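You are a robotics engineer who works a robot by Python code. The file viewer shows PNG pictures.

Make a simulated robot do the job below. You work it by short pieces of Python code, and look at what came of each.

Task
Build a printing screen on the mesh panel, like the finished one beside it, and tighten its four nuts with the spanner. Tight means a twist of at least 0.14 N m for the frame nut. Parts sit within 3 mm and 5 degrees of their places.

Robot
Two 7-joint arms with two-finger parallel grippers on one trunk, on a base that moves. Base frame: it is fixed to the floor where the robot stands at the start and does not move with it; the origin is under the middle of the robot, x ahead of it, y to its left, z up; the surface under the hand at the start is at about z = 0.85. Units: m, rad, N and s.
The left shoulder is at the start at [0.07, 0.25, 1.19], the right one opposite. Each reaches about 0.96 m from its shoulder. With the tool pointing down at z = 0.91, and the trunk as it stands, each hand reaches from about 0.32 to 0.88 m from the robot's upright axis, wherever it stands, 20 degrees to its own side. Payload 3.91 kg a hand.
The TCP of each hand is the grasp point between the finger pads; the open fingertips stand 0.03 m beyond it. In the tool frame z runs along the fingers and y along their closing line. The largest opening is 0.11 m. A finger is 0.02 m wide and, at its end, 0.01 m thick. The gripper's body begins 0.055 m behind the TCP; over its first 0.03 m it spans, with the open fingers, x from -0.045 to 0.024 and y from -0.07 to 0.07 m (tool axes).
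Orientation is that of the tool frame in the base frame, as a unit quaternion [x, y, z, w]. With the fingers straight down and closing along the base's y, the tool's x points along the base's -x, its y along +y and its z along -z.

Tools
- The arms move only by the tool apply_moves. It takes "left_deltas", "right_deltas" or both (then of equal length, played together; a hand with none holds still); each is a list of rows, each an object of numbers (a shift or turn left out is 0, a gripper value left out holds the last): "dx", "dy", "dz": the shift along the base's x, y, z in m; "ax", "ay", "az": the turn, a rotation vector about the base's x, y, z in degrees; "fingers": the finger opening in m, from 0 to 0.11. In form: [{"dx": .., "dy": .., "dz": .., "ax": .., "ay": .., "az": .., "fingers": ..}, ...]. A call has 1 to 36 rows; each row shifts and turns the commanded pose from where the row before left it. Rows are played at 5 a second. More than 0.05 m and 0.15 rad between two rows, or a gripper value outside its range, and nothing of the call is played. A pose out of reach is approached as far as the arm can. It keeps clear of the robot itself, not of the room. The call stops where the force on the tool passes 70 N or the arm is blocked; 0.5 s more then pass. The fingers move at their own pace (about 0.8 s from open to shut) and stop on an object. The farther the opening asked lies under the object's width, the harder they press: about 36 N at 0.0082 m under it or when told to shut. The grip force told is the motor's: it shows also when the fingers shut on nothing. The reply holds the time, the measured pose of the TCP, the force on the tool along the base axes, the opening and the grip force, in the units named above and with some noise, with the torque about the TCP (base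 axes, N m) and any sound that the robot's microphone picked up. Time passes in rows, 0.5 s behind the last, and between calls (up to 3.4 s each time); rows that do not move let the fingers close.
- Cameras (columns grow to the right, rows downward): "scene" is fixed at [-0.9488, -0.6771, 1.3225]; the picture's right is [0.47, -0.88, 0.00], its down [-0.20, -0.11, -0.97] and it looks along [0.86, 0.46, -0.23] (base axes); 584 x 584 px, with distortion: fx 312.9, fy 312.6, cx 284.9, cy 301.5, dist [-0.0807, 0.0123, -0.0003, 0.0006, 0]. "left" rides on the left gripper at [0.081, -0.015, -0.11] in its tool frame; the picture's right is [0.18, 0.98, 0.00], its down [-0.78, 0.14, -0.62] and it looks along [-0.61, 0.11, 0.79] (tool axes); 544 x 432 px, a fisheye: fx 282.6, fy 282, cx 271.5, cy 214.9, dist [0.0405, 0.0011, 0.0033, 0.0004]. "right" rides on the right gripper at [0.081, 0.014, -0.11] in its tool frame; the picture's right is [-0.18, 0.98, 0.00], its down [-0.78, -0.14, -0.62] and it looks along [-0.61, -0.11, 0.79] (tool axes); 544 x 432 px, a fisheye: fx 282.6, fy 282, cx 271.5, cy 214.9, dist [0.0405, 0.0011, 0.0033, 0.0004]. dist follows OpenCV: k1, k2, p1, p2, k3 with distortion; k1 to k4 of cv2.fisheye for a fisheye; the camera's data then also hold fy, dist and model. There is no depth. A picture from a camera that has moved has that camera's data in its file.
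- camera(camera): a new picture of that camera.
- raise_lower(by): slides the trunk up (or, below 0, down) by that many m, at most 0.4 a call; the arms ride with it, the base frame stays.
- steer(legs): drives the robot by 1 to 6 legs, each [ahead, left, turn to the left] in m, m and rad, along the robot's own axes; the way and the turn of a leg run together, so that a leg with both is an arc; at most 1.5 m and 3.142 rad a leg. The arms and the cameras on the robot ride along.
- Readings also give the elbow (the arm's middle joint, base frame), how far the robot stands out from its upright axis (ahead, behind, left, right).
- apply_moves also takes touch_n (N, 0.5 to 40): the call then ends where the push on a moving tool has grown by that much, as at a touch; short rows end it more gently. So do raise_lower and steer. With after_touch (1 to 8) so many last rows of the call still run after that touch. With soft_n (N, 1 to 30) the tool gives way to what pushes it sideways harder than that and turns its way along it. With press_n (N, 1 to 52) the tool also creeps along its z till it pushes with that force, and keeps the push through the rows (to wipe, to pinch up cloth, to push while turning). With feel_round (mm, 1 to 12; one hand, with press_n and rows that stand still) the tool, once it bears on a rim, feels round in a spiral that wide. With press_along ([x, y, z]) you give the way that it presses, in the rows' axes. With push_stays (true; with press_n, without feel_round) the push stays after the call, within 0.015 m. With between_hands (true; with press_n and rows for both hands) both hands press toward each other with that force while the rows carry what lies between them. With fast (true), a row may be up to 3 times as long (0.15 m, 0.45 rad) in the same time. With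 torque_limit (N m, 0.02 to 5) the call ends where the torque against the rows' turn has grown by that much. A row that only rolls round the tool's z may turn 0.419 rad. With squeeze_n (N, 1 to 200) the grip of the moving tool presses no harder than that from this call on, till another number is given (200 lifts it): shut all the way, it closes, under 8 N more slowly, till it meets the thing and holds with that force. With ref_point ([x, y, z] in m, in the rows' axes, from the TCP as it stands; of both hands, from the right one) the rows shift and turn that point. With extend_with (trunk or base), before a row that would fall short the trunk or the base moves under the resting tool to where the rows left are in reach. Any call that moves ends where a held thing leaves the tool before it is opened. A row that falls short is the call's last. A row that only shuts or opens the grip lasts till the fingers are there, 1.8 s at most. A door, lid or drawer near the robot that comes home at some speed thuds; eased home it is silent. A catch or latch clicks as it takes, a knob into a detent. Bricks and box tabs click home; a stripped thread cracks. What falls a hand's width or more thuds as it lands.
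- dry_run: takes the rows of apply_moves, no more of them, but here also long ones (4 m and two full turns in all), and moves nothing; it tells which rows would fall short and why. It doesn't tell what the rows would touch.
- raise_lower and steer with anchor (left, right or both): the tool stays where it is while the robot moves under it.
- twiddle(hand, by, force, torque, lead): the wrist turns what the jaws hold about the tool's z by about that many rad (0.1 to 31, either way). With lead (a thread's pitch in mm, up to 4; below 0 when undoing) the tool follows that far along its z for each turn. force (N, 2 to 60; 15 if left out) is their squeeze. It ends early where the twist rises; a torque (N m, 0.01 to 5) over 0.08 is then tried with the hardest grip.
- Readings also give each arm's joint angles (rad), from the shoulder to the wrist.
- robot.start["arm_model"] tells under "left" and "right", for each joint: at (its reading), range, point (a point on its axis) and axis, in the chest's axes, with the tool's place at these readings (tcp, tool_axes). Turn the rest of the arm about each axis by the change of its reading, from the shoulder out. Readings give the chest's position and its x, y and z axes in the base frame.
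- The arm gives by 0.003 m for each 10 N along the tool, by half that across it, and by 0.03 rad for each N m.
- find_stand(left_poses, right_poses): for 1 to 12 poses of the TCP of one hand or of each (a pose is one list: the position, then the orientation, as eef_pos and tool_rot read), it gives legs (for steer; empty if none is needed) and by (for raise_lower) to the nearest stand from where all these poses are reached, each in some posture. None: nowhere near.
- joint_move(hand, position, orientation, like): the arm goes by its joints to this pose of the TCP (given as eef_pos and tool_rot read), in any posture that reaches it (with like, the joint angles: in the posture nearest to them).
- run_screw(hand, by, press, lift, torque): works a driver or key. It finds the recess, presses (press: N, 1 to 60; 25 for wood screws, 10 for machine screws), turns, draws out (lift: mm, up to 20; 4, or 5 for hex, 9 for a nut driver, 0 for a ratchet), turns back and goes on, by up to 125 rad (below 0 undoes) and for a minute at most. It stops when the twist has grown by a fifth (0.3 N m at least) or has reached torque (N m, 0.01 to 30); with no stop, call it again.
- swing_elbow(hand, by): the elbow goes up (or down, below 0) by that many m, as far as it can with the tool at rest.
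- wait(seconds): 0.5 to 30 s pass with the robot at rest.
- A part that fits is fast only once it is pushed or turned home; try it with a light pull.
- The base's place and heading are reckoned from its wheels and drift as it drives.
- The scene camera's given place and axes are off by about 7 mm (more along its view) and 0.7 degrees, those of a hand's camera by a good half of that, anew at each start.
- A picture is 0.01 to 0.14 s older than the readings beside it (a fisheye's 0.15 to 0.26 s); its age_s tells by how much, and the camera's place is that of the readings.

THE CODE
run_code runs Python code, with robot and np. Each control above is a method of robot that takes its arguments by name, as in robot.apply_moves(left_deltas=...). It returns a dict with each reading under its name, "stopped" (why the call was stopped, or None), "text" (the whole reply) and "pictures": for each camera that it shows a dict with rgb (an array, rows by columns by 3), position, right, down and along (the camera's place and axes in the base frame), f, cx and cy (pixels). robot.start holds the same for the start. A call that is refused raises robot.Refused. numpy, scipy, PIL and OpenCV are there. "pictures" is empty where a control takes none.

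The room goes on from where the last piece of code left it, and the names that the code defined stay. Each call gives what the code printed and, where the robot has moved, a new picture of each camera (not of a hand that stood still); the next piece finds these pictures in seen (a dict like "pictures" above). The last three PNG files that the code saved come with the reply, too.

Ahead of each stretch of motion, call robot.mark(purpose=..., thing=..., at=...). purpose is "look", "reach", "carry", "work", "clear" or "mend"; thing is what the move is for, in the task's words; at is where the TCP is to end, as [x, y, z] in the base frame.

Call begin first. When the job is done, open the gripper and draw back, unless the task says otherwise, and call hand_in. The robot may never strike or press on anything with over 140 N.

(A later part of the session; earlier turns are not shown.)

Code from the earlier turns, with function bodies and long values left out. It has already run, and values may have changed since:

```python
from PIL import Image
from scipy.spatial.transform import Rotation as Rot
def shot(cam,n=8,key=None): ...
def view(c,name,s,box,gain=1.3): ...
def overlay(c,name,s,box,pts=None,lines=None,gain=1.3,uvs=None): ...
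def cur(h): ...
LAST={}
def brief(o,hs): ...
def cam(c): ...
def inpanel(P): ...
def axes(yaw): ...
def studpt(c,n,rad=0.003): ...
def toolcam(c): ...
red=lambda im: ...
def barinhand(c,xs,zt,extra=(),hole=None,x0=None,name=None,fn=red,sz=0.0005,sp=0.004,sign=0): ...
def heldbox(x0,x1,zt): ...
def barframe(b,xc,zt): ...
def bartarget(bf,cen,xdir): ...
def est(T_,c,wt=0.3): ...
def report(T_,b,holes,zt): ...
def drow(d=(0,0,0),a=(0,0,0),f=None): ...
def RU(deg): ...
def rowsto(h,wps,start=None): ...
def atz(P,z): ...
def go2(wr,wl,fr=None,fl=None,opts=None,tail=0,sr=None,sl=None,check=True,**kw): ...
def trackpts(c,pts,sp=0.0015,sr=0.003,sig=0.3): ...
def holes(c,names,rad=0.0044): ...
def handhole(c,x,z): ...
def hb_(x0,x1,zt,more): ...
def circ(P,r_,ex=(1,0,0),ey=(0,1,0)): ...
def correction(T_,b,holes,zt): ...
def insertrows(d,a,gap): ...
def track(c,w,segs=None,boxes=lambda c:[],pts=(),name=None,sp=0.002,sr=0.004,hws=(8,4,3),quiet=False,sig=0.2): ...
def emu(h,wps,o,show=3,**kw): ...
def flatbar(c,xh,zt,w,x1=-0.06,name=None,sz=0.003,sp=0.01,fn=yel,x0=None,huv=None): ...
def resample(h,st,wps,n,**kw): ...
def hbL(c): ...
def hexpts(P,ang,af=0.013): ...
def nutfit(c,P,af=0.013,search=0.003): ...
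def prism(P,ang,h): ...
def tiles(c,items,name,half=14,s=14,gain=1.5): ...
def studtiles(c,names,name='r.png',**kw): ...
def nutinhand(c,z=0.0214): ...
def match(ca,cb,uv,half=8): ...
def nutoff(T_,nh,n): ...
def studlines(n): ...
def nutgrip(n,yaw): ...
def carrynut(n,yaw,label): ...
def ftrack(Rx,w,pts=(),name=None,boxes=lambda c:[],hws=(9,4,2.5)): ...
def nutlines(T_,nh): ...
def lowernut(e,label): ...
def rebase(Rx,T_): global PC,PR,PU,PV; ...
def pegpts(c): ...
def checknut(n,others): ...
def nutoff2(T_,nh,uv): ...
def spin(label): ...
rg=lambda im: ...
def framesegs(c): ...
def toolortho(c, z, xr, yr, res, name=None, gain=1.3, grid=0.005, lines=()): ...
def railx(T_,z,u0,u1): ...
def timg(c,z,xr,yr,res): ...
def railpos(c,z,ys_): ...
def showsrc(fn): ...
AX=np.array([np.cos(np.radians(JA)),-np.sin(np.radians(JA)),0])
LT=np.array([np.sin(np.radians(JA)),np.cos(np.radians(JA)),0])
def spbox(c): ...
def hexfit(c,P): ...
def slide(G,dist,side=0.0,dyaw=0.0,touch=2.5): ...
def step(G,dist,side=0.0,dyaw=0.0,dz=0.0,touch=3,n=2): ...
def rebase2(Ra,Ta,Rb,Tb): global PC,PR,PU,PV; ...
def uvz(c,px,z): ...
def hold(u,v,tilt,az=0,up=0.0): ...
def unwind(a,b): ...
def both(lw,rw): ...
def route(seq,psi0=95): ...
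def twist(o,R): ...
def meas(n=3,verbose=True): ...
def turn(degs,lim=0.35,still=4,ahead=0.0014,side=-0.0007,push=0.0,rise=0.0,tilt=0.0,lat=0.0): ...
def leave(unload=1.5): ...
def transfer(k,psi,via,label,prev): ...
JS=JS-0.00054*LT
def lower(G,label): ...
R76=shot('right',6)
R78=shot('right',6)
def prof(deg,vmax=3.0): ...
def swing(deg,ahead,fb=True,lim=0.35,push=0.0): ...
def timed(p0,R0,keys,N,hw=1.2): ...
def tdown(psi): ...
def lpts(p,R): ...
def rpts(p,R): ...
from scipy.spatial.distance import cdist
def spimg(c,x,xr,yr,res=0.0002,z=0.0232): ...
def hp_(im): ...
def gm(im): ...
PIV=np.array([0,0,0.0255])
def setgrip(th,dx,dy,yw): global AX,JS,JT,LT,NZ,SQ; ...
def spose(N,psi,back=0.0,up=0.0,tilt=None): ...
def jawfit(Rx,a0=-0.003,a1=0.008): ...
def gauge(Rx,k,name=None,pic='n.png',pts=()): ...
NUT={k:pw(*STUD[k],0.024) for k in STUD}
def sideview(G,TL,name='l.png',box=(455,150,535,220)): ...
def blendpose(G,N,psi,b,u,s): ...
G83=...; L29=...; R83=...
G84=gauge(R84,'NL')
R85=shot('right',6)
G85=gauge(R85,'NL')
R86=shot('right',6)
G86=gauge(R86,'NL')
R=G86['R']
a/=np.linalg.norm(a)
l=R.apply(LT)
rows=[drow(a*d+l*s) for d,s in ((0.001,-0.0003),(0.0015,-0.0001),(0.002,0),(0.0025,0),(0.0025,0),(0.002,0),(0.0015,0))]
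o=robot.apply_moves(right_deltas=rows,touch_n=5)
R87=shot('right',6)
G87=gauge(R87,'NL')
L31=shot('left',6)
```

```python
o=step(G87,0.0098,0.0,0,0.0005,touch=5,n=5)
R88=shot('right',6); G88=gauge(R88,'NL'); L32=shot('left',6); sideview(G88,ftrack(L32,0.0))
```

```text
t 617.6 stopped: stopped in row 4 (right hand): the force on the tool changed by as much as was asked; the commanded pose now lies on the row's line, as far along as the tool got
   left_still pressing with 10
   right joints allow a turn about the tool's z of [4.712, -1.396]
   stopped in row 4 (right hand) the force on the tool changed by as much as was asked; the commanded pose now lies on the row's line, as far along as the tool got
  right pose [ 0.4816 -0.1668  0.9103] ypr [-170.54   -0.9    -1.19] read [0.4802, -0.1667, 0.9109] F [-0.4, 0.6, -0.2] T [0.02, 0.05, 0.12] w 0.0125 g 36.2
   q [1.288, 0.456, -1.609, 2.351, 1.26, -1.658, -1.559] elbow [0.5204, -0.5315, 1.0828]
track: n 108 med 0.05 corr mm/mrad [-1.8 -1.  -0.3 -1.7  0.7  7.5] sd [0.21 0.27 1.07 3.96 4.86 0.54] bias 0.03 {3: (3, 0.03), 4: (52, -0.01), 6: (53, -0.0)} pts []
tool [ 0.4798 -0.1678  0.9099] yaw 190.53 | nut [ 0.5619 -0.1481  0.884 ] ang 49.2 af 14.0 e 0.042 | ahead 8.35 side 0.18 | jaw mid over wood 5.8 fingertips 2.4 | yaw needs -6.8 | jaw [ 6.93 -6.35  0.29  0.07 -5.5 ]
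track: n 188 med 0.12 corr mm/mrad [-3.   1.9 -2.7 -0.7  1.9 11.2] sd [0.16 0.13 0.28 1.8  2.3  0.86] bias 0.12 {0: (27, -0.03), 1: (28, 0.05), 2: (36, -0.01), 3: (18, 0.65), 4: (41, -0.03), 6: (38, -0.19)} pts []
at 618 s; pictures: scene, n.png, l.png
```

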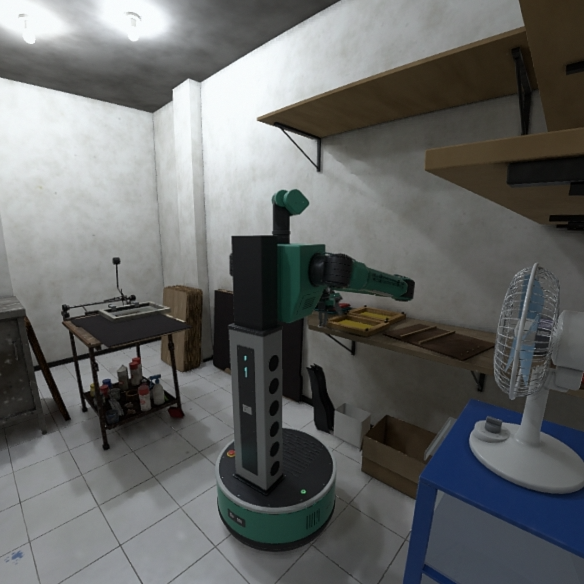

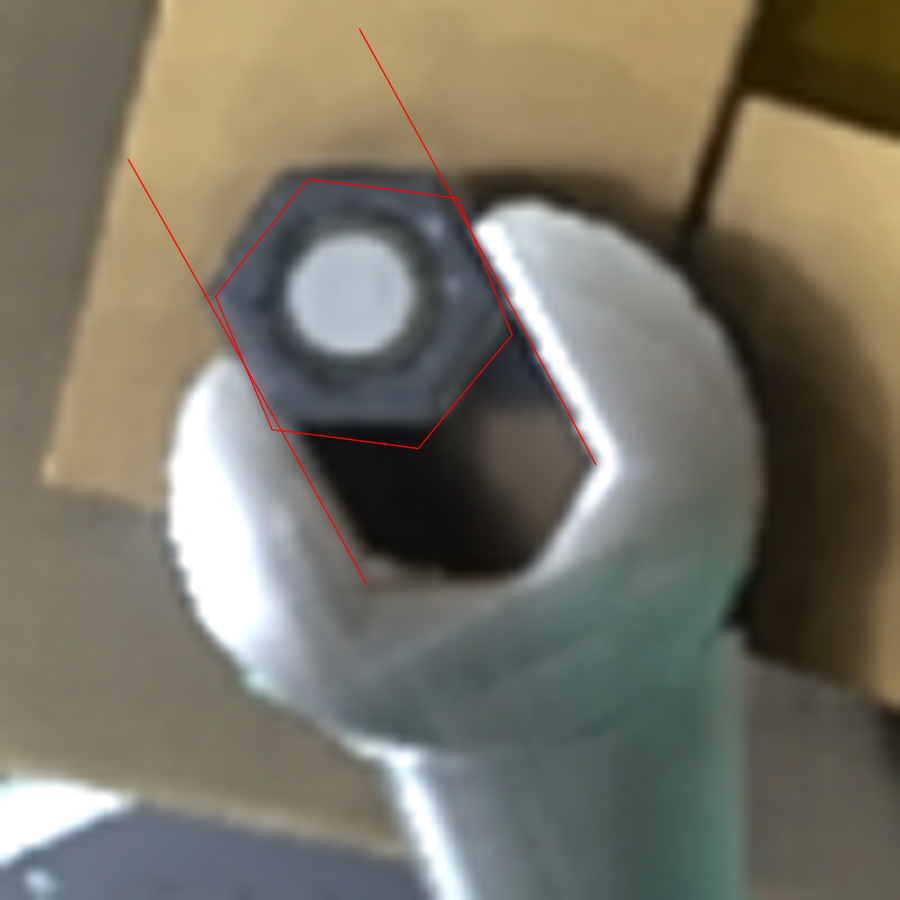

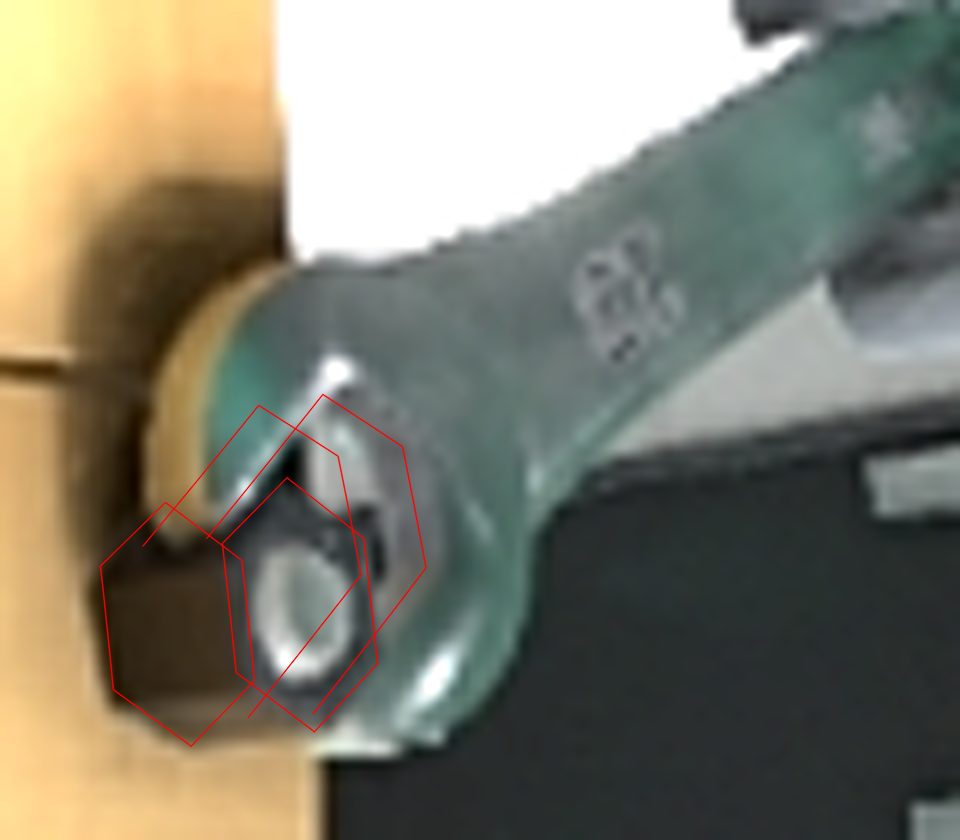

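```python
R=cur('right')[1]; print('jaw roll',np.degrees(R.apply(LT)[2]),'pitch',np.degrees(R.apply(AX)[2]))
a=R.apply(AX); a[2]=0; a/=np.linalg.norm(a); l=R.apply(LT); l[2]=0
rp=R.apply(JS+0.008*AX)
rows=[drow(-0.0004*l,(0,0,-0.8)),drow(a*0.0005-0.0002*l,(0,0,-0.8))]+[drow(a*d) for d in (0.0012,0.0016,0.0018,0.0018,0.0012,0.0005)]+[drow(),drow()]
o=robot.apply_moves(right_deltas=rows,ref_point=[float(x) for x in rp],touch_n=7); brief(o,['right']); twist(o,cur('right')[1])
R89=shot('right',6); G89=gauge(R89,'NL'); L33=shot('left',6); sideview(G89,ftrack(L33,0.0))
```

```text
jaw roll 0.1930345123120887 pitch -4.066517563185888
t 619.1 stopped: stopped in row 5 (right hand): the force on the tool changed by as much as was asked; the commanded pose now lies on the row's line, as far along as the tool got
   left_still pressing with 10
   right joints allow a turn about the tool's z of [4.538, -1.571]
   stopped in row 5 (right hand) the force on the tool changed by as much as was asked; the commanded pose now lies on the row's line, as far along as the tool got
  right pose [ 0.4821 -0.1651  0.9122] ypr [-172.1    -1.02   -1.24] read [0.4813, -0.1653, 0.9092] F [-1.0, 0.0, -1.3] T [0.02, 0.06, 0.09] w 0.0125 g 36.1
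   q [1.285, 0.447, -1.607, 2.347, 1.257, -1.663, -1.529] elbow [0.5231, -0.5264, 1.0809]
twist at nut 0.076 (wrist 0.09, lever -0.014) | F along jaw -0.8 across -0.4 up -1.3
track: n 105 med 0.06 corr mm/mrad [-2.6 -0.7 -2.2 -1.7  1.2 12.2] sd [0.21 0.29 1.07 3.99 4.86 0.55] bias -0.01 {3: (2, 0.01), 4: (51, 0.0), 6: (52, -0.0)} pts []
tool [ 0.4795 -0.1659  0.9099] yaw 189.24 | nut [ 0.5619 -0.1481  0.884 ] ang 49.2 af 14.0 e 0.043 | ahead 8.14 side 0.12 | jaw mid over wood 5.9 fingertips 2.4 | yaw needs -5.5 | jaw [ 6.87 -6.54  0.16 -0.13 -7.32]
track: n 190 med 0.13 corr mm/mrad [-2.6  2.  -1.7  3.7  6.3 14.2] sd [0.16 0.13 0.26 1.85 2.2  0.82] bias 0.27 {0: (23, -0.04), 1: (28, 0.11), 2: (36, -0.0), 3: (19, 0.59), 4: (41, -0.07), 6: (43, -0.43)} pts []
at 619 s; pictures: scene, n.png, l.png
```

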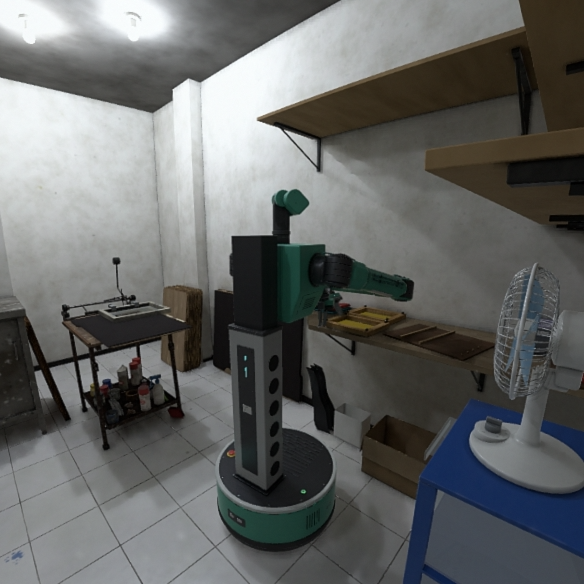

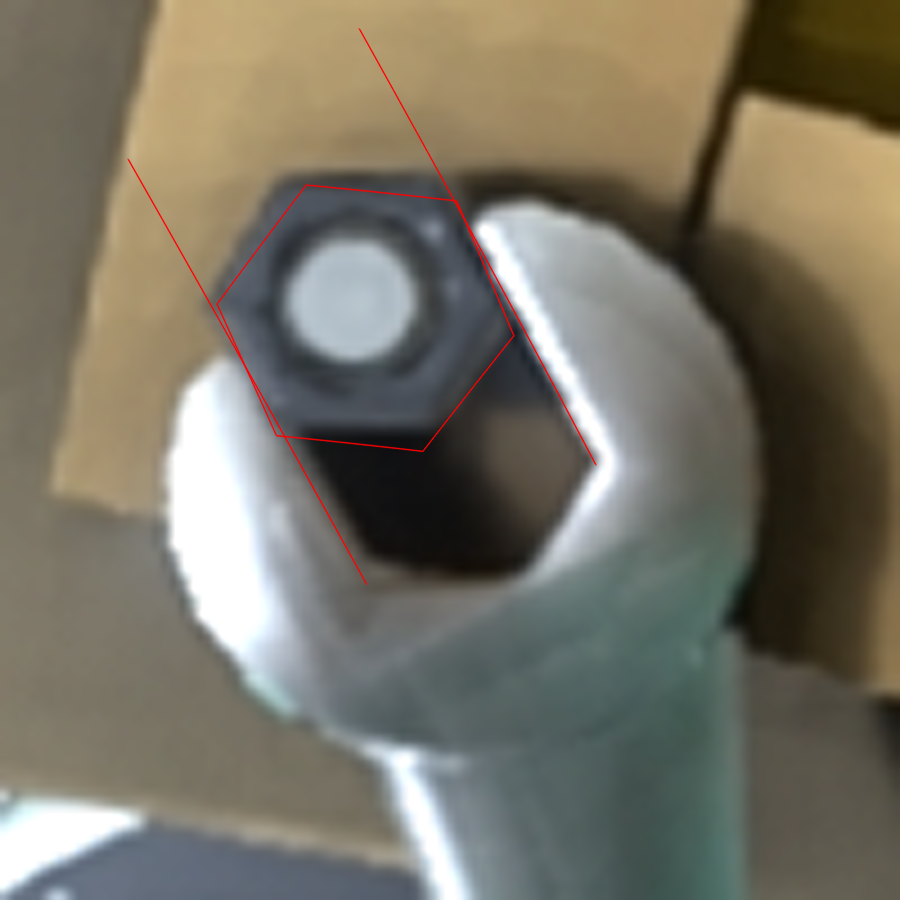

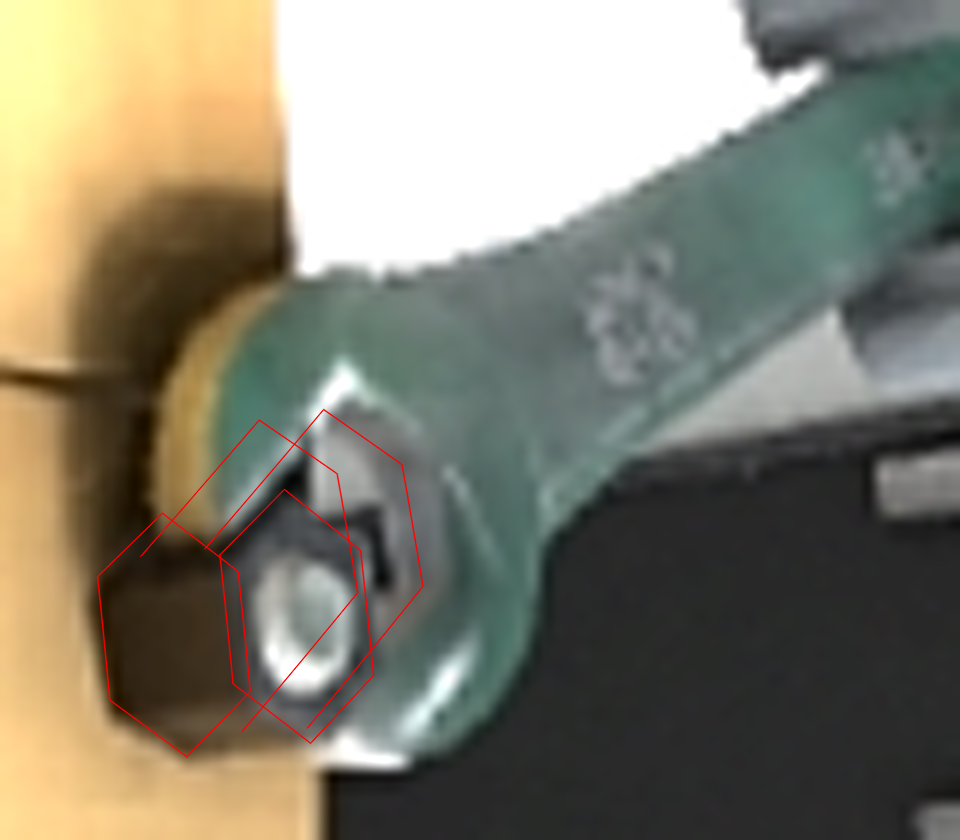

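```python
OUT=np.array([(69.7,-8.5),(83.0,-12.3),(83.6,-13.3),(83,-14.3),(81,-15.9),(78,-17.2),(74,-17.8),(70,-17.4),(66,-15.8),(63,-13.3),(61,-10.5),(55,-8.6),(45,-7.4),(30,-6.9),(10,-6.8),(10,6.2),(30,6.3),(45,7.0),(55,8.0),(64,8.8),(67,10.8),(71,12.3),(75,12.7),(78,12.2),(81,10.8),(84,8.5),(86.5,5.3),(87.6,2.5),(86.7,1.2),(73.3,4.8),(68.3,-0.9),(69.7,-8.5)])*1e-3
def outline(pose,roll,z):
    pt,Rt=pose; P=np.c_[OUT,np.full(len(OUT),z)]; P=Rot.from_euler('x',roll,degrees=True).apply(P-PIV)
    return pt+(SQ.apply(P)+PIV+[0.0003,0.00015,0])@Rt.T
L33=shot('left',16); TL=ftrack(L33,0.0); T29=ftrack(L29,0.0)
ims=[]
for roll in (-6,0,6):
    o1=outline(G83['T']['tool'],roll,0.0226); o2=outline(G83['T']['tool'],roll,0.0284)
    ims.append(overlay(T29,None,11,(470,155,525,212),lines=[o1+[0,0,0.0015],o2+[0,0,0.0015]],gain=1.9))
Image.fromarray(np.hstack(ims)).save('l.png')
R89=shot('right',16)
ims=[]
for c in (R76,R78,R83,R89):
    x=[0]*5 if c is R76 or c is R78 else [np.radians(4.07),0.00015,0.00003,0,0]
    im=spimg(c,x,(-0.03,0.095),(-0.022,0.016),res=0.0001); ims.append(np.clip(im/np.percentile(im,98)*255,0,255).astype(np.uint8))
Image.fromarray(np.hstack(ims)).save('r.png')
```

```text
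track: n 193 med 0.14 corr mm/mrad [-2.5  2.  -1.8  3.7  7.5 14.1] sd [0.15 0.12 0.26 1.85 2.1  0.81] bias 0.3 {0: (23, -0.02), 1: (28, 0.12), 2: (36, -0.01), 3: (20, 0.85), 4: (41, -0.09), 6: (45, -0.32)} pts []
track: n 197 med 0.16 corr mm/mrad [-1.2  2.1 -0.7  2.   0.1  2.1] sd [0.16 0.14 0.27 1.8  2.18 0.88] bias 0.12 {0: (23, -0.11), 1: (28, 0.12), 2: (36, -0.05), 3: (24, 0.92), 4: (40, -0.04), 6: (46, -0.14)} pts []
at 619 s; pictures: l.png, r.png
```

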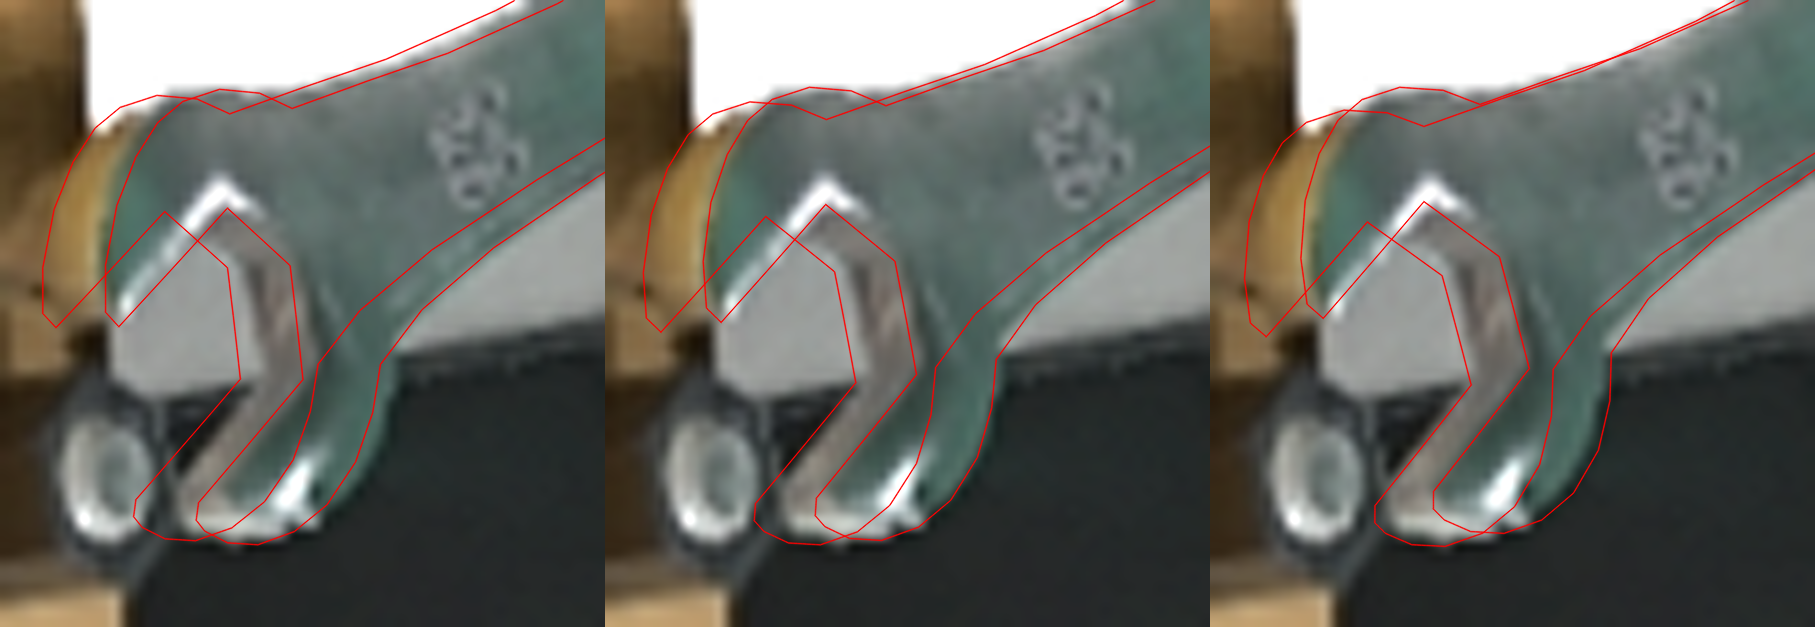

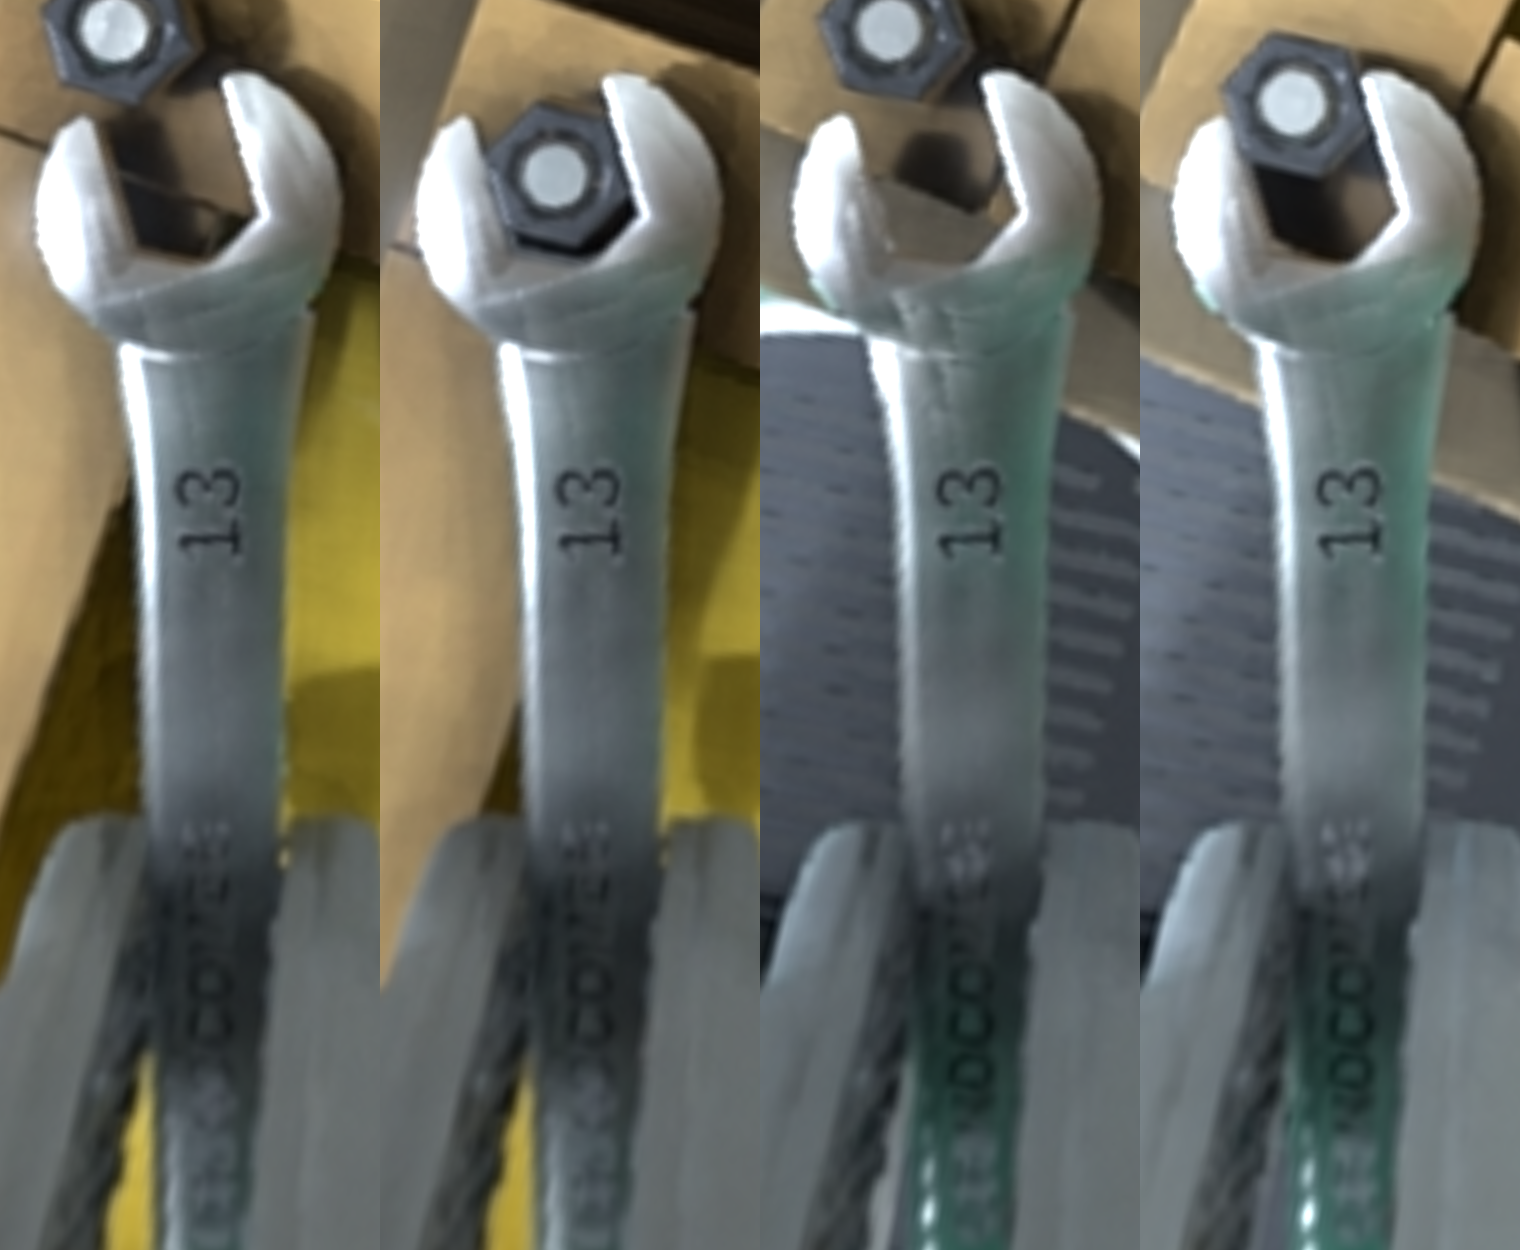

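```python
def wrench(n=5,ahead=0.007):
    Fs=[];Ts=[]
    for i in range(n):
        o=robot.wait(seconds=0.5); Fs.append(o['right_mean force']); Ts.append(o['right_torque'])
    R=cur('right')[1]; F=np.mean(Fs,0)+[0,0,0.5]; T_=np.mean(Ts,0); r_=-R.apply(JS+ahead*AX); M=T_+np.cross(r_,F); B=np.array([R.apply(AX),R.apply(LT),R.apply(NZ)])
    print('F (along, across, down)',np.round(B@F,2),'M at jaw about (axis, across, down)',np.round(B@M,3),'left',o['left_mean force']); print(np.round(Ts,2).T)
wrench(5)
```

```text
F (along, across, down) [ 0.06 -0.64  0.41] M at jaw about (axis, across, down) [-0.009  0.026  0.001] left [2.0, 0.57, 10.11]
[[ 0.01  0.03  0.01  0.    0.02]
 [ 0.01  0.   -0.01  0.03  0.04]
 [ 0.08  0.05  0.06  0.03  0.04]]
at 622 s; pictures: scene
```

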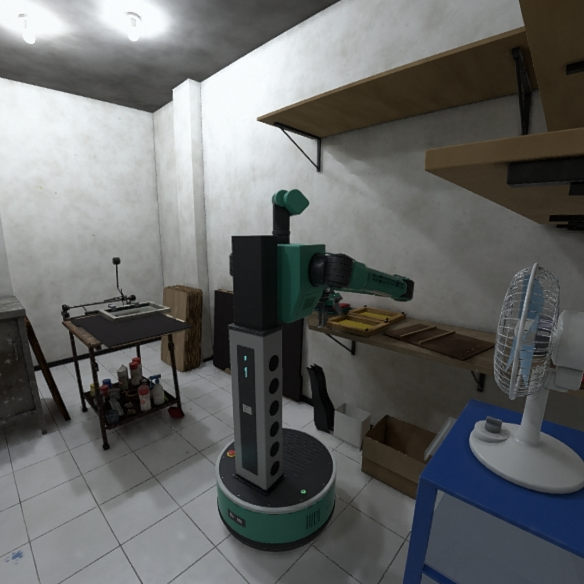

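```python
robot.mark(purpose='mend',thing='work the spanner fully onto the near-left nut',at=[float(x) for x in spose(NUT['NL'],189)[0]])
R=cur('right')[1]; a=R.apply(AX); a[2]=0; a/=np.linalg.norm(a)
rows=[drow(a*d*1e-3,(0,0,y)) for d,y in ((0.6,0.35),(0.6,0.35),(0.5,0.1),(0.4,-0.3),(0.4,-0.45),(0.4,-0.2),(0.4,0.3),(0.4,0.35))]+[drow(),drow(),drow()]
o=robot.apply_moves(right_deltas=rows,touch_n=9); brief(o,['right']); twist(o,cur('right')[1])
R90=shot('right',6); G90=gauge(R90,'NL')
```

```text
t 624.0 stopped: None
   left_mean force [1.59, 1.05, 10.3]
   left_still pressing with 10
   right_mean force [-0.95, -0.29, -1.01]
   right joints allow a turn about the tool's z of [4.712, -1.571]
  right pose [ 0.4857 -0.164   0.9122] ypr [-172.04   -0.94   -1.55] read [0.484, -0.1629, 0.9121] F [0.2, 0.3, -0.6] T [0.03, 0.01, -0.02] w 0.0125 g 36.4
   q [1.288, 0.442, -1.604, 2.335, 1.265, -1.665, -1.538] elbow [0.5241, -0.5242, 1.0843]
twist at nut -0.011 (wrist -0.02, lever 0.009) | F along jaw -0.9 across -0.1 up -1.0
track: n 106 med 0.05 corr mm/mrad [-3.2 -0.9 -1.4 -1.1  0.9 17.6] sd [0.21 0.28 1.08 3.99 4.87 0.55] bias -0.0 {3: (2, 0.01), 4: (52, 0.0), 6: (52, 0.01)} pts []
tool [ 0.4825 -0.1649  0.9108] yaw 189.60 | nut [ 0.5619 -0.148   0.884 ] ang 51.1 af 14.1 e 0.043 | ahead 5.09 side 0.07 | jaw mid over wood 6.6 fingertips 3.2 | yaw needs -4.0 | jaw [ 6.86 -6.66  0.1   0.23 -6.46]
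at 624 s; pictures: scene, right, n.png
```

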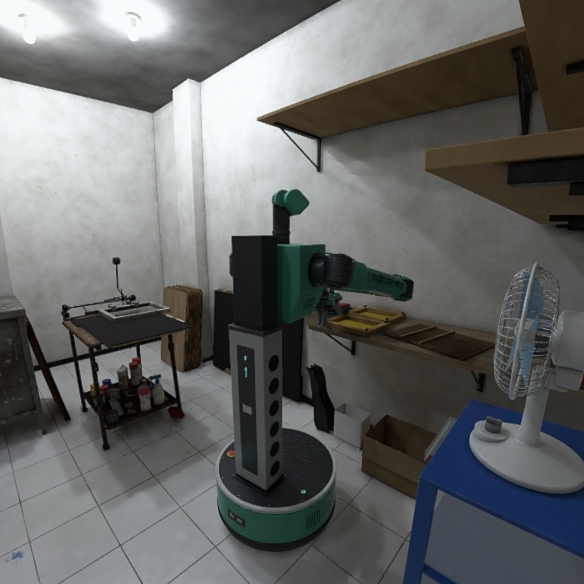

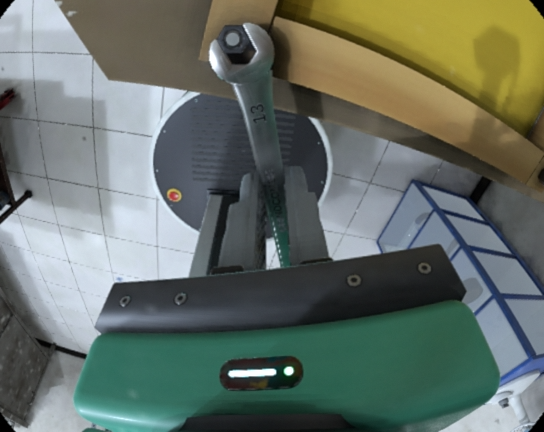

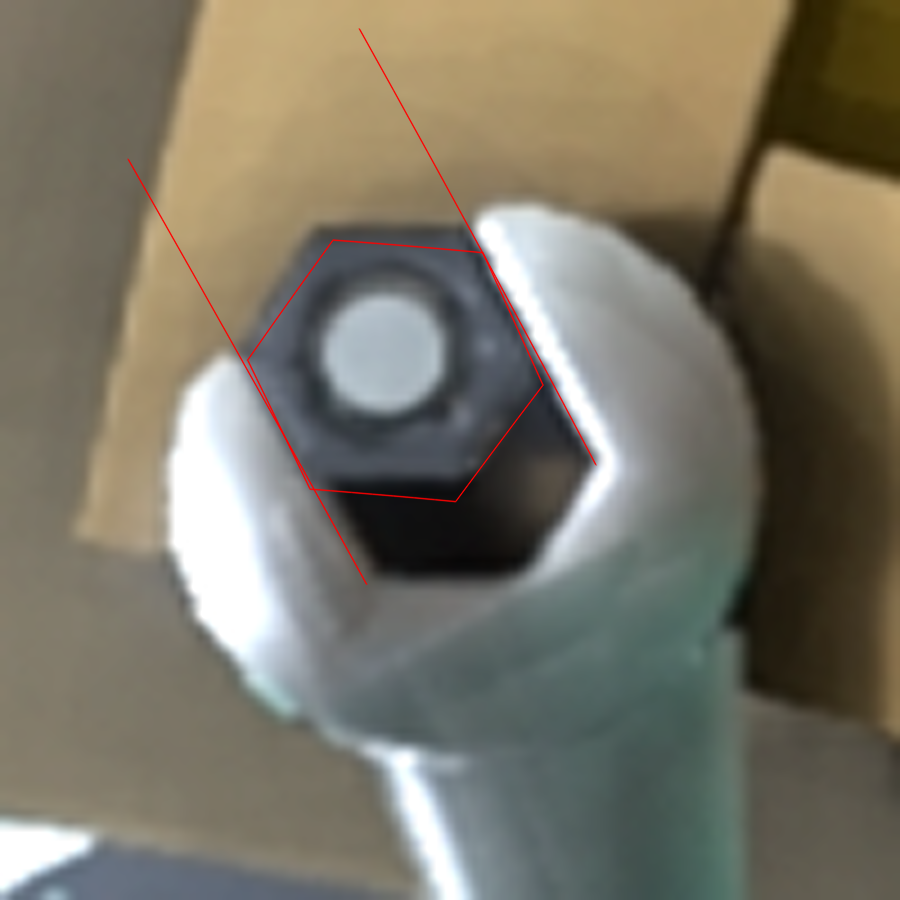

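```python
rows=[drow(a*d*1e-3,(0,0,y)) for d,y in ((0.7,0.15),(0.7,0.1),(0.7,-0.25),(0.6,-0.3),(0.6,0.05),(0.6,0.3),(0.5,0.1))]+[drow(),drow(),drow()]
o=robot.apply_moves(right_deltas=rows,touch_n=9); brief(o,['right']); twist(o,cur('right')[1])
R91=shot('right',6); G91=gauge(R91,'NL'); L34=shot('left',6); sideview(G91,ftrack(L34,0.0))
```

```text
t 626.2 stopped: None
   left_mean force [1.77, 1.01, 10.52]
   left_still pressing with 10
   right_mean force [-0.02, -1.12, -0.89]
   right joints allow a turn about the tool's z of [4.712, -1.396]
  right pose [ 0.4877 -0.1621  0.9098] ypr [-171.7    -1.24   -1.3 ] read [0.4877, -0.1623, 0.9093] F [0.7, 0.0, -0.6] T [-0.03, -0.01, -0.1] w 0.0125 g 36.0
   q [1.288, 0.44, -1.606, 2.33, 1.258, -1.66, -1.546] elbow [0.5253, -0.5246, 1.0823]
twist at nut -0.015 (wrist -0.10, lever 0.085) | F along jaw -0.4 across 1.0 up -0.9
track: n 110 med 0.06 corr mm/mrad [-2.2 -1.3 -0.3 -2.5  1.1 12.2] sd [0.2  0.22 1.05 3.87 4.83 0.56] bias 0.04 {1: (1, 0.1), 3: (2, 0.06), 4: (52, -0.02), 6: (55, -0.01)} pts []
tool [ 0.4855 -0.1635  0.9094] yaw 189.63 | nut [ 0.562  -0.1478  0.884 ] ang 48.1 af 13.8 e 0.043 | ahead 1.72 side 0.03 | jaw mid over wood 5.7 fingertips 1.8 | yaw needs -7.1 | jaw [ 6.94 -7.   -0.03  0.56 -3.37]
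track: n 188 med 0.13 corr mm/mrad [-2.4  2.1 -1.9  4.2  9.  13.9] sd [0.15 0.13 0.26 1.89 2.1  0.87] bias 0.34 {0: (24, -0.01), 1: (28, 0.13), 2: (36, -0.01), 3: (16, 1.03), 4: (41, -0.08), 6: (43, -0.25)} pts []
at 626 s; pictures: scene, n.png, l.png
```

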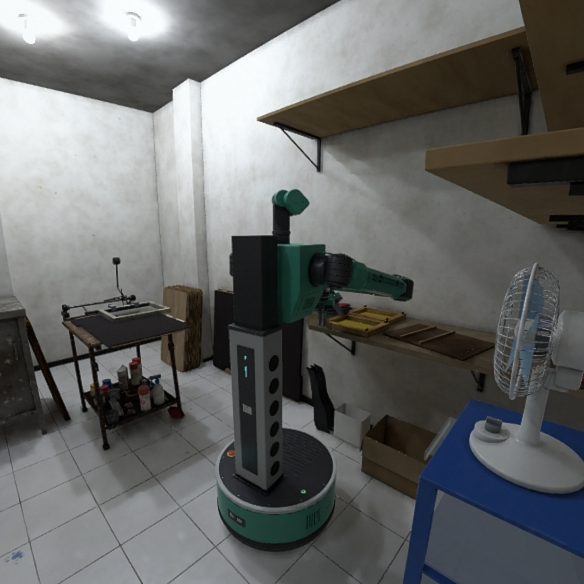

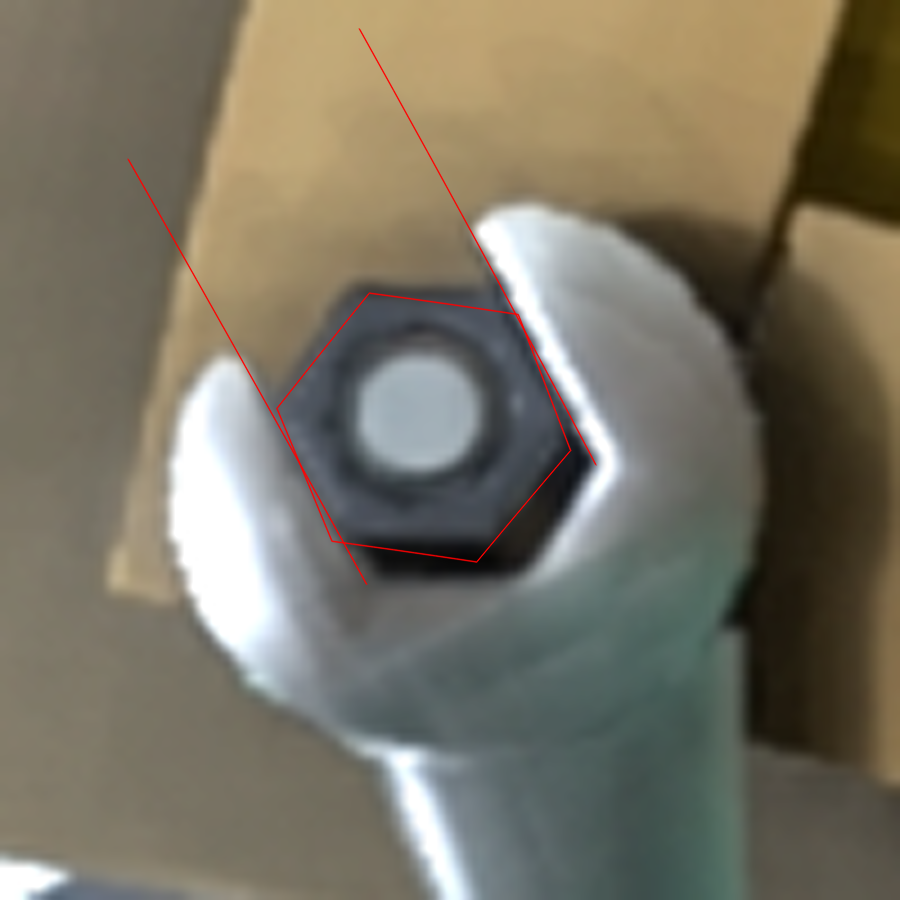

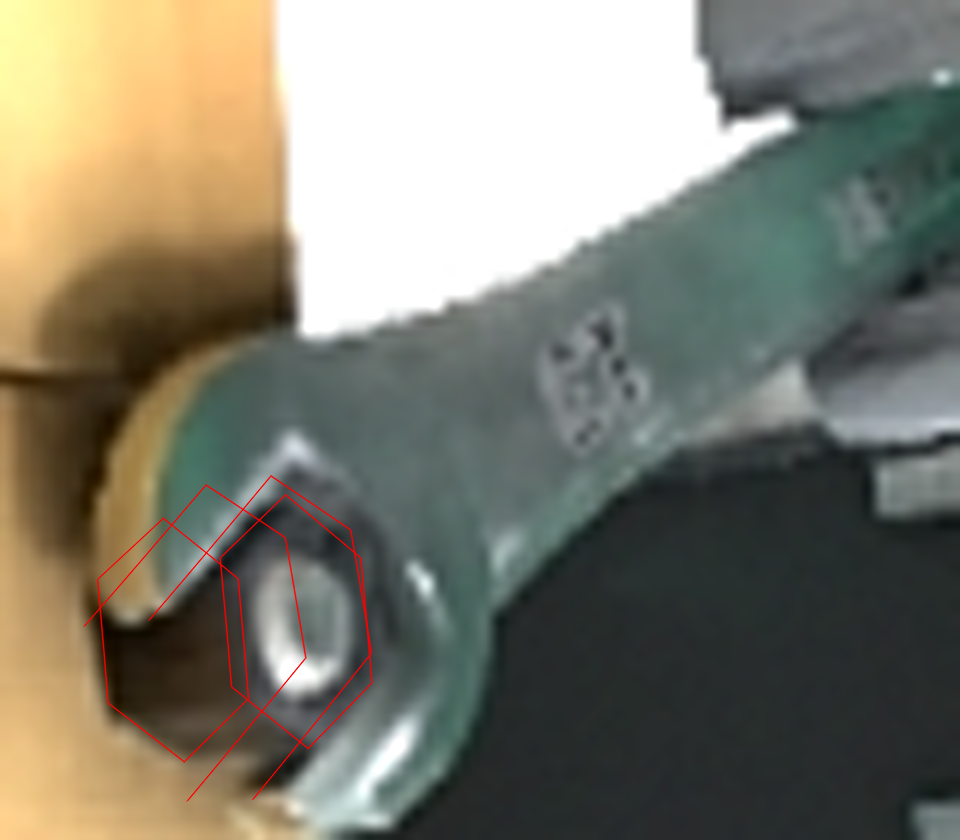

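```python
def swing(deg,ahead,fb=True,lim=0.35,push=0.0,rise=0.0):
    lat=0.0
    if fb and 'F' in LAST:
        Fa,Fl=LAST['F']; lat=float(np.clip((Fl-0.5*max(LAST['tau'],0)/0.076)*0.00045,-0.001,0.001)); push+=float(np.clip(Fa*0.0002,-0.0006,0.0006))
    o=turn(prof(deg),lim=lim,still=3,ahead=ahead,side=0.0,lat=lat,push=push,rise=rise)
    R=cur('right')[1]; F=np.array(o.get('right_mean force',o['right_contact_force'])); LAST['F']=(F@R.apply(AX),F@R.apply(LT)); return o
LAST.pop('F',None)
robot.mark(purpose='work',thing='tighten the near-left nut with the spanner',at=[float(x) for x in spose(NUT['NL'],G91['psi']-80)[0]])
tot=0
for i in range(2):
    o=swing(24,0.002,push=0.0004*(i==0),rise=0.0007*(i==0)); tot+=24
    if o['stopped'] or LAST['tau']>0.1: break
R92=shot('right',6); view(R92,'n.png',9,(190,0,290,100),gain=1.4); print(jawfit(R92))
L35=shot('left',6); TL=ftrack(L35,0.0); view(L35,'l.png',2,(0,0,544,432))
```

```text
t 629.5 stopped: None
   left_mean force [1.94, 0.56, 9.71]
   left_still pressing with 10
   right_mean force [-2.66, -0.61, -1.63]
   right joints allow a turn about the tool's z of [4.189, -1.92]
  right pose [ 0.4906 -0.1295  0.9118] ypr [164.31  -0.3   -1.94] read [0.4888, -0.1295, 0.9106] F [-2.4, -0.3, -1.1] T [-0.06, 0.15, -0.03] w 0.0125 g 35.7
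   q [1.246, 0.337, -1.564, 2.264, 1.269, -1.721, -1.101] elbow [0.537, -0.4877, 1.0635]
twist at nut 0.063 (wrist -0.03, lever 0.093) | F along jaw -2.5 across 0.6 up -1.6
t 633.6 stopped: None
   left_mean force [1.43, 0.6, 10.34]
   left_still pressing with 10
   right_mean force [2.0, -0.99, -1.4]
   right joints allow a turn about the tool's z of [3.84, -2.269]
  right pose [ 0.5032 -0.0997  0.9123] ypr [140.57   0.4   -1.75] read [0.5035, -0.0999, 0.9125] F [2.0, -0.4, -2.1] T [-0.05, 0.03, 0.11] w 0.0125 g 36.0
   q [1.258, 0.26, -1.566, 2.178, 1.288, -1.709, -0.695] elbow [0.5501, -0.4603, 1.0716]
twist at nut 0.078 (wrist 0.11, lever -0.032) | F along jaw 2.3 across 0.1 up -1.4
[ 6.78 -7.12 -0.17 -0.25 -2.56]
track: n 182 med 0.13 corr mm/mrad [-2.1  2.  -2.   7.9 12.7 14.2] sd [0.14 0.14 0.25 1.82 1.98 0.89] bias 0.46 {0: (23, -0.01), 1: (28, 0.13), 2: (35, -0.0), 3: (17, 0.77), 4: (40, -0.13), 6: (39, -0.35)} pts []
at 634 s; pictures: scene, right, n.png, l.png
```

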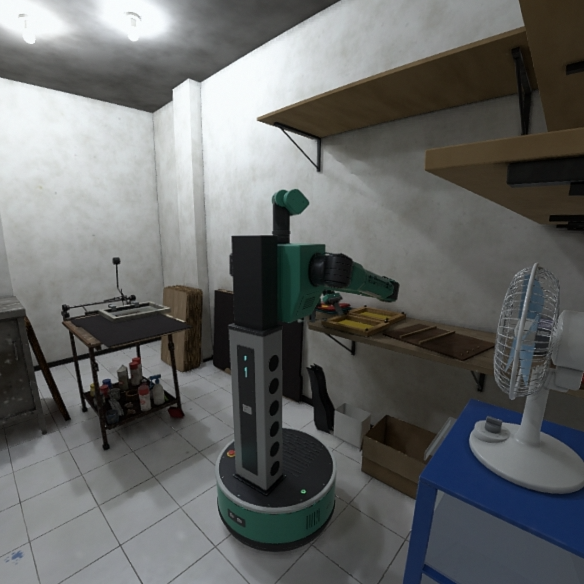

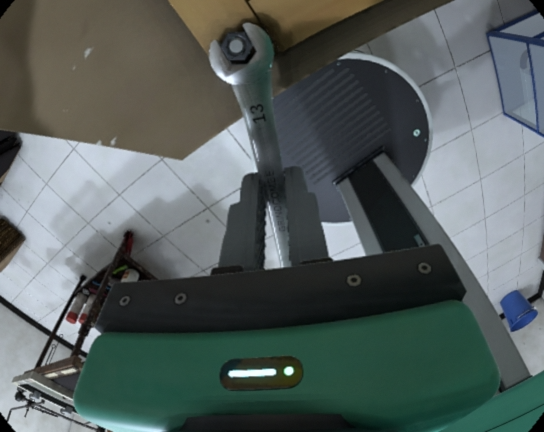

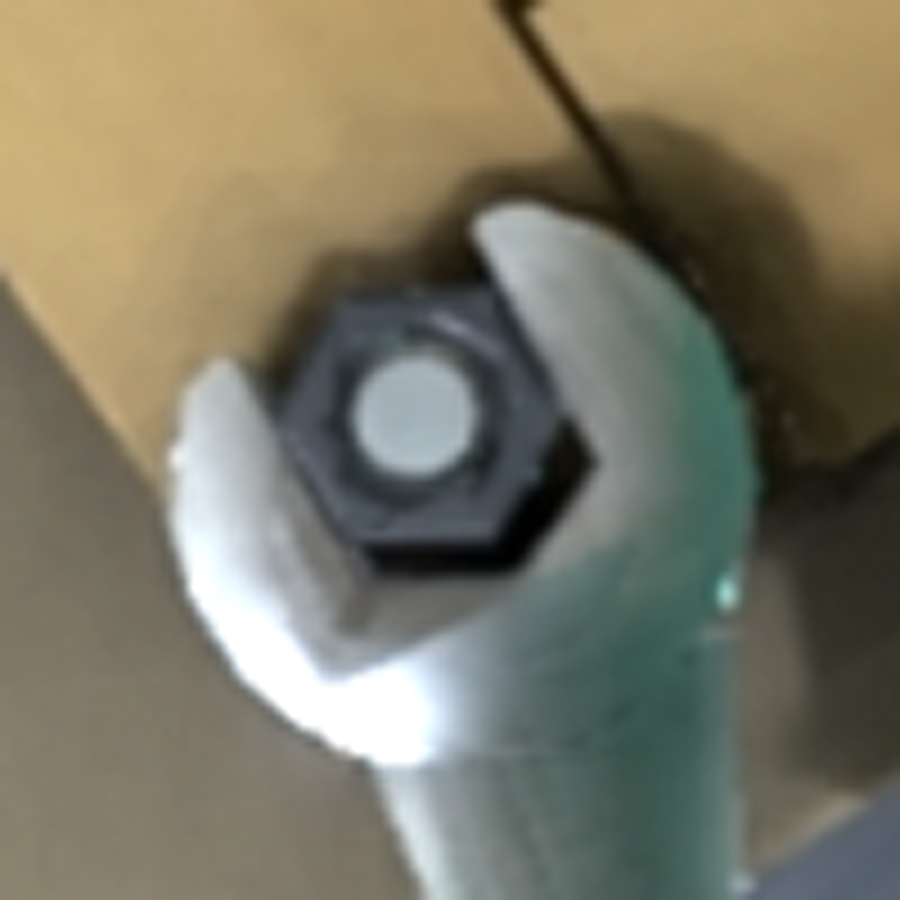

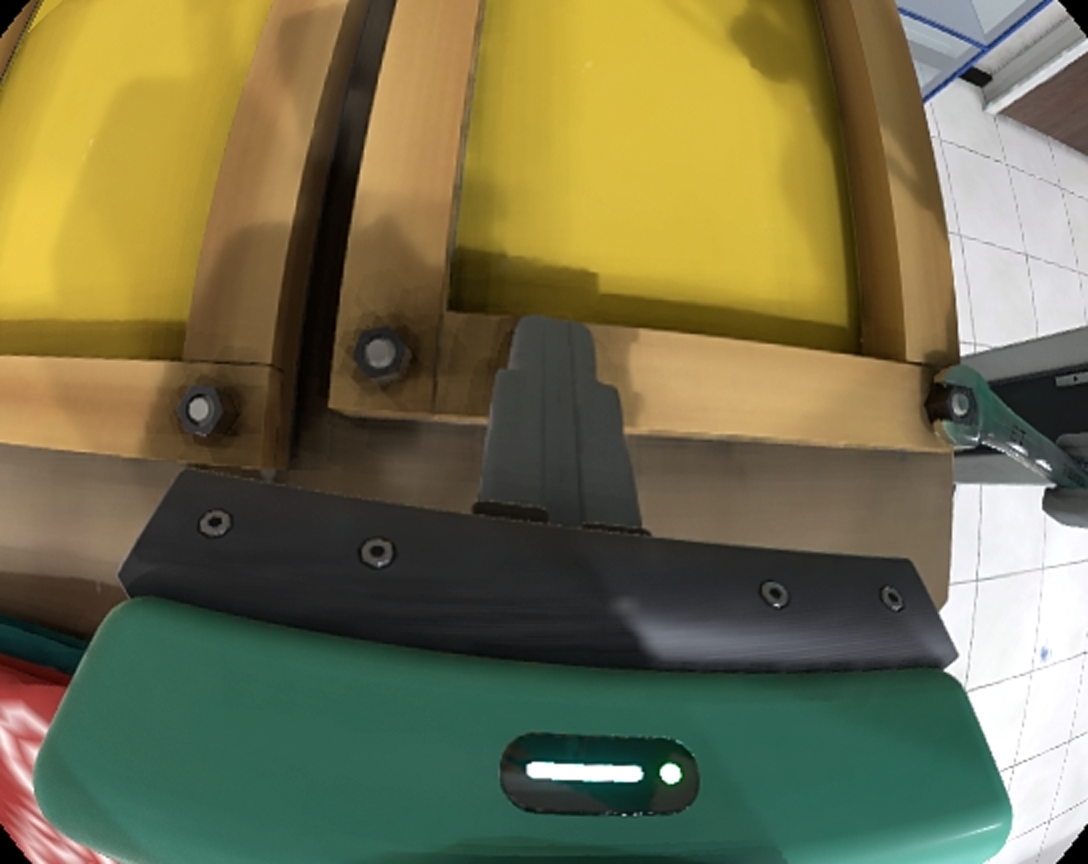

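```python
o=swing(26,0.002,lim=0.4)
if not o['stopped']: o=turn([-0.15,-0.15],still=4,ahead=0.002,side=0,lat=-0.0002)
R93=shot('right',6); view(R93,'n.png',9,(190,0,290,100),gain=1.4); print(jawfit(R93))
pl,Rl=cur('left'); p,R=cur('right'); n=p+R.apply(JS+0.002*AX)
for d in (0,10,20,30):
    Q=Rot.from_euler('z',-d,degrees=True); print(d,round(cdist(lpts(pl,Rl),rpts(n+Q.apply(p-n),Q*R)).min(),3))
```

```text
t 637.9 stopped: None
   left_mean force [0.82, -0.08, 10.34]
   left_still pressing with 10
   right_mean force [1.28, 0.47, -1.16]
   right joints allow a turn about the tool's z of [3.316, -2.618]
  right pose [ 0.5292 -0.0769  0.9109] ypr [114.66   0.81  -1.6 ] read [0.5312, -0.0765, 0.911] F [1.2, 0.5, -1.1] T [0.02, -0.01, 0.16] w 0.0125 g 35.8
   q [1.223, 0.206, -1.515, 2.07, 1.278, -1.74, -0.311] elbow [0.5505, -0.4382, 1.0565]
twist at nut 0.055 (wrist 0.16, lever -0.105) | F along jaw 0.6 across -1.3 up -1.2
t 639.2 stopped: None
   left_mean force [1.11, -0.19, 9.95]
   left_still pressing with 10
   right_mean force [1.38, 0.93, -1.18]
   right joints allow a turn about the tool's z of [3.316, -2.618]
  right pose [ 0.5302 -0.077   0.9121] ypr [114.2    0.96  -1.52] read [0.5316, -0.0763, 0.9111] F [2.0, 0.0, -1.3] T [0.04, 0.01, 0.21] w 0.0125 g 35.9
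   q [1.223, 0.206, -1.513, 2.068, 1.278, -1.738, -0.307] elbow [0.5505, -0.4382, 1.0565]
twist at nut 0.082 (wrist 0.21, lever -0.128) | F along jaw 0.3 across -1.7 up -1.2
[ 6.34 -7.24 -0.45  0.28 -5.41]
0 0.07
10 0.055
20 0.042
30 0.029
at 639 s; pictures: scene, right, n.png
```

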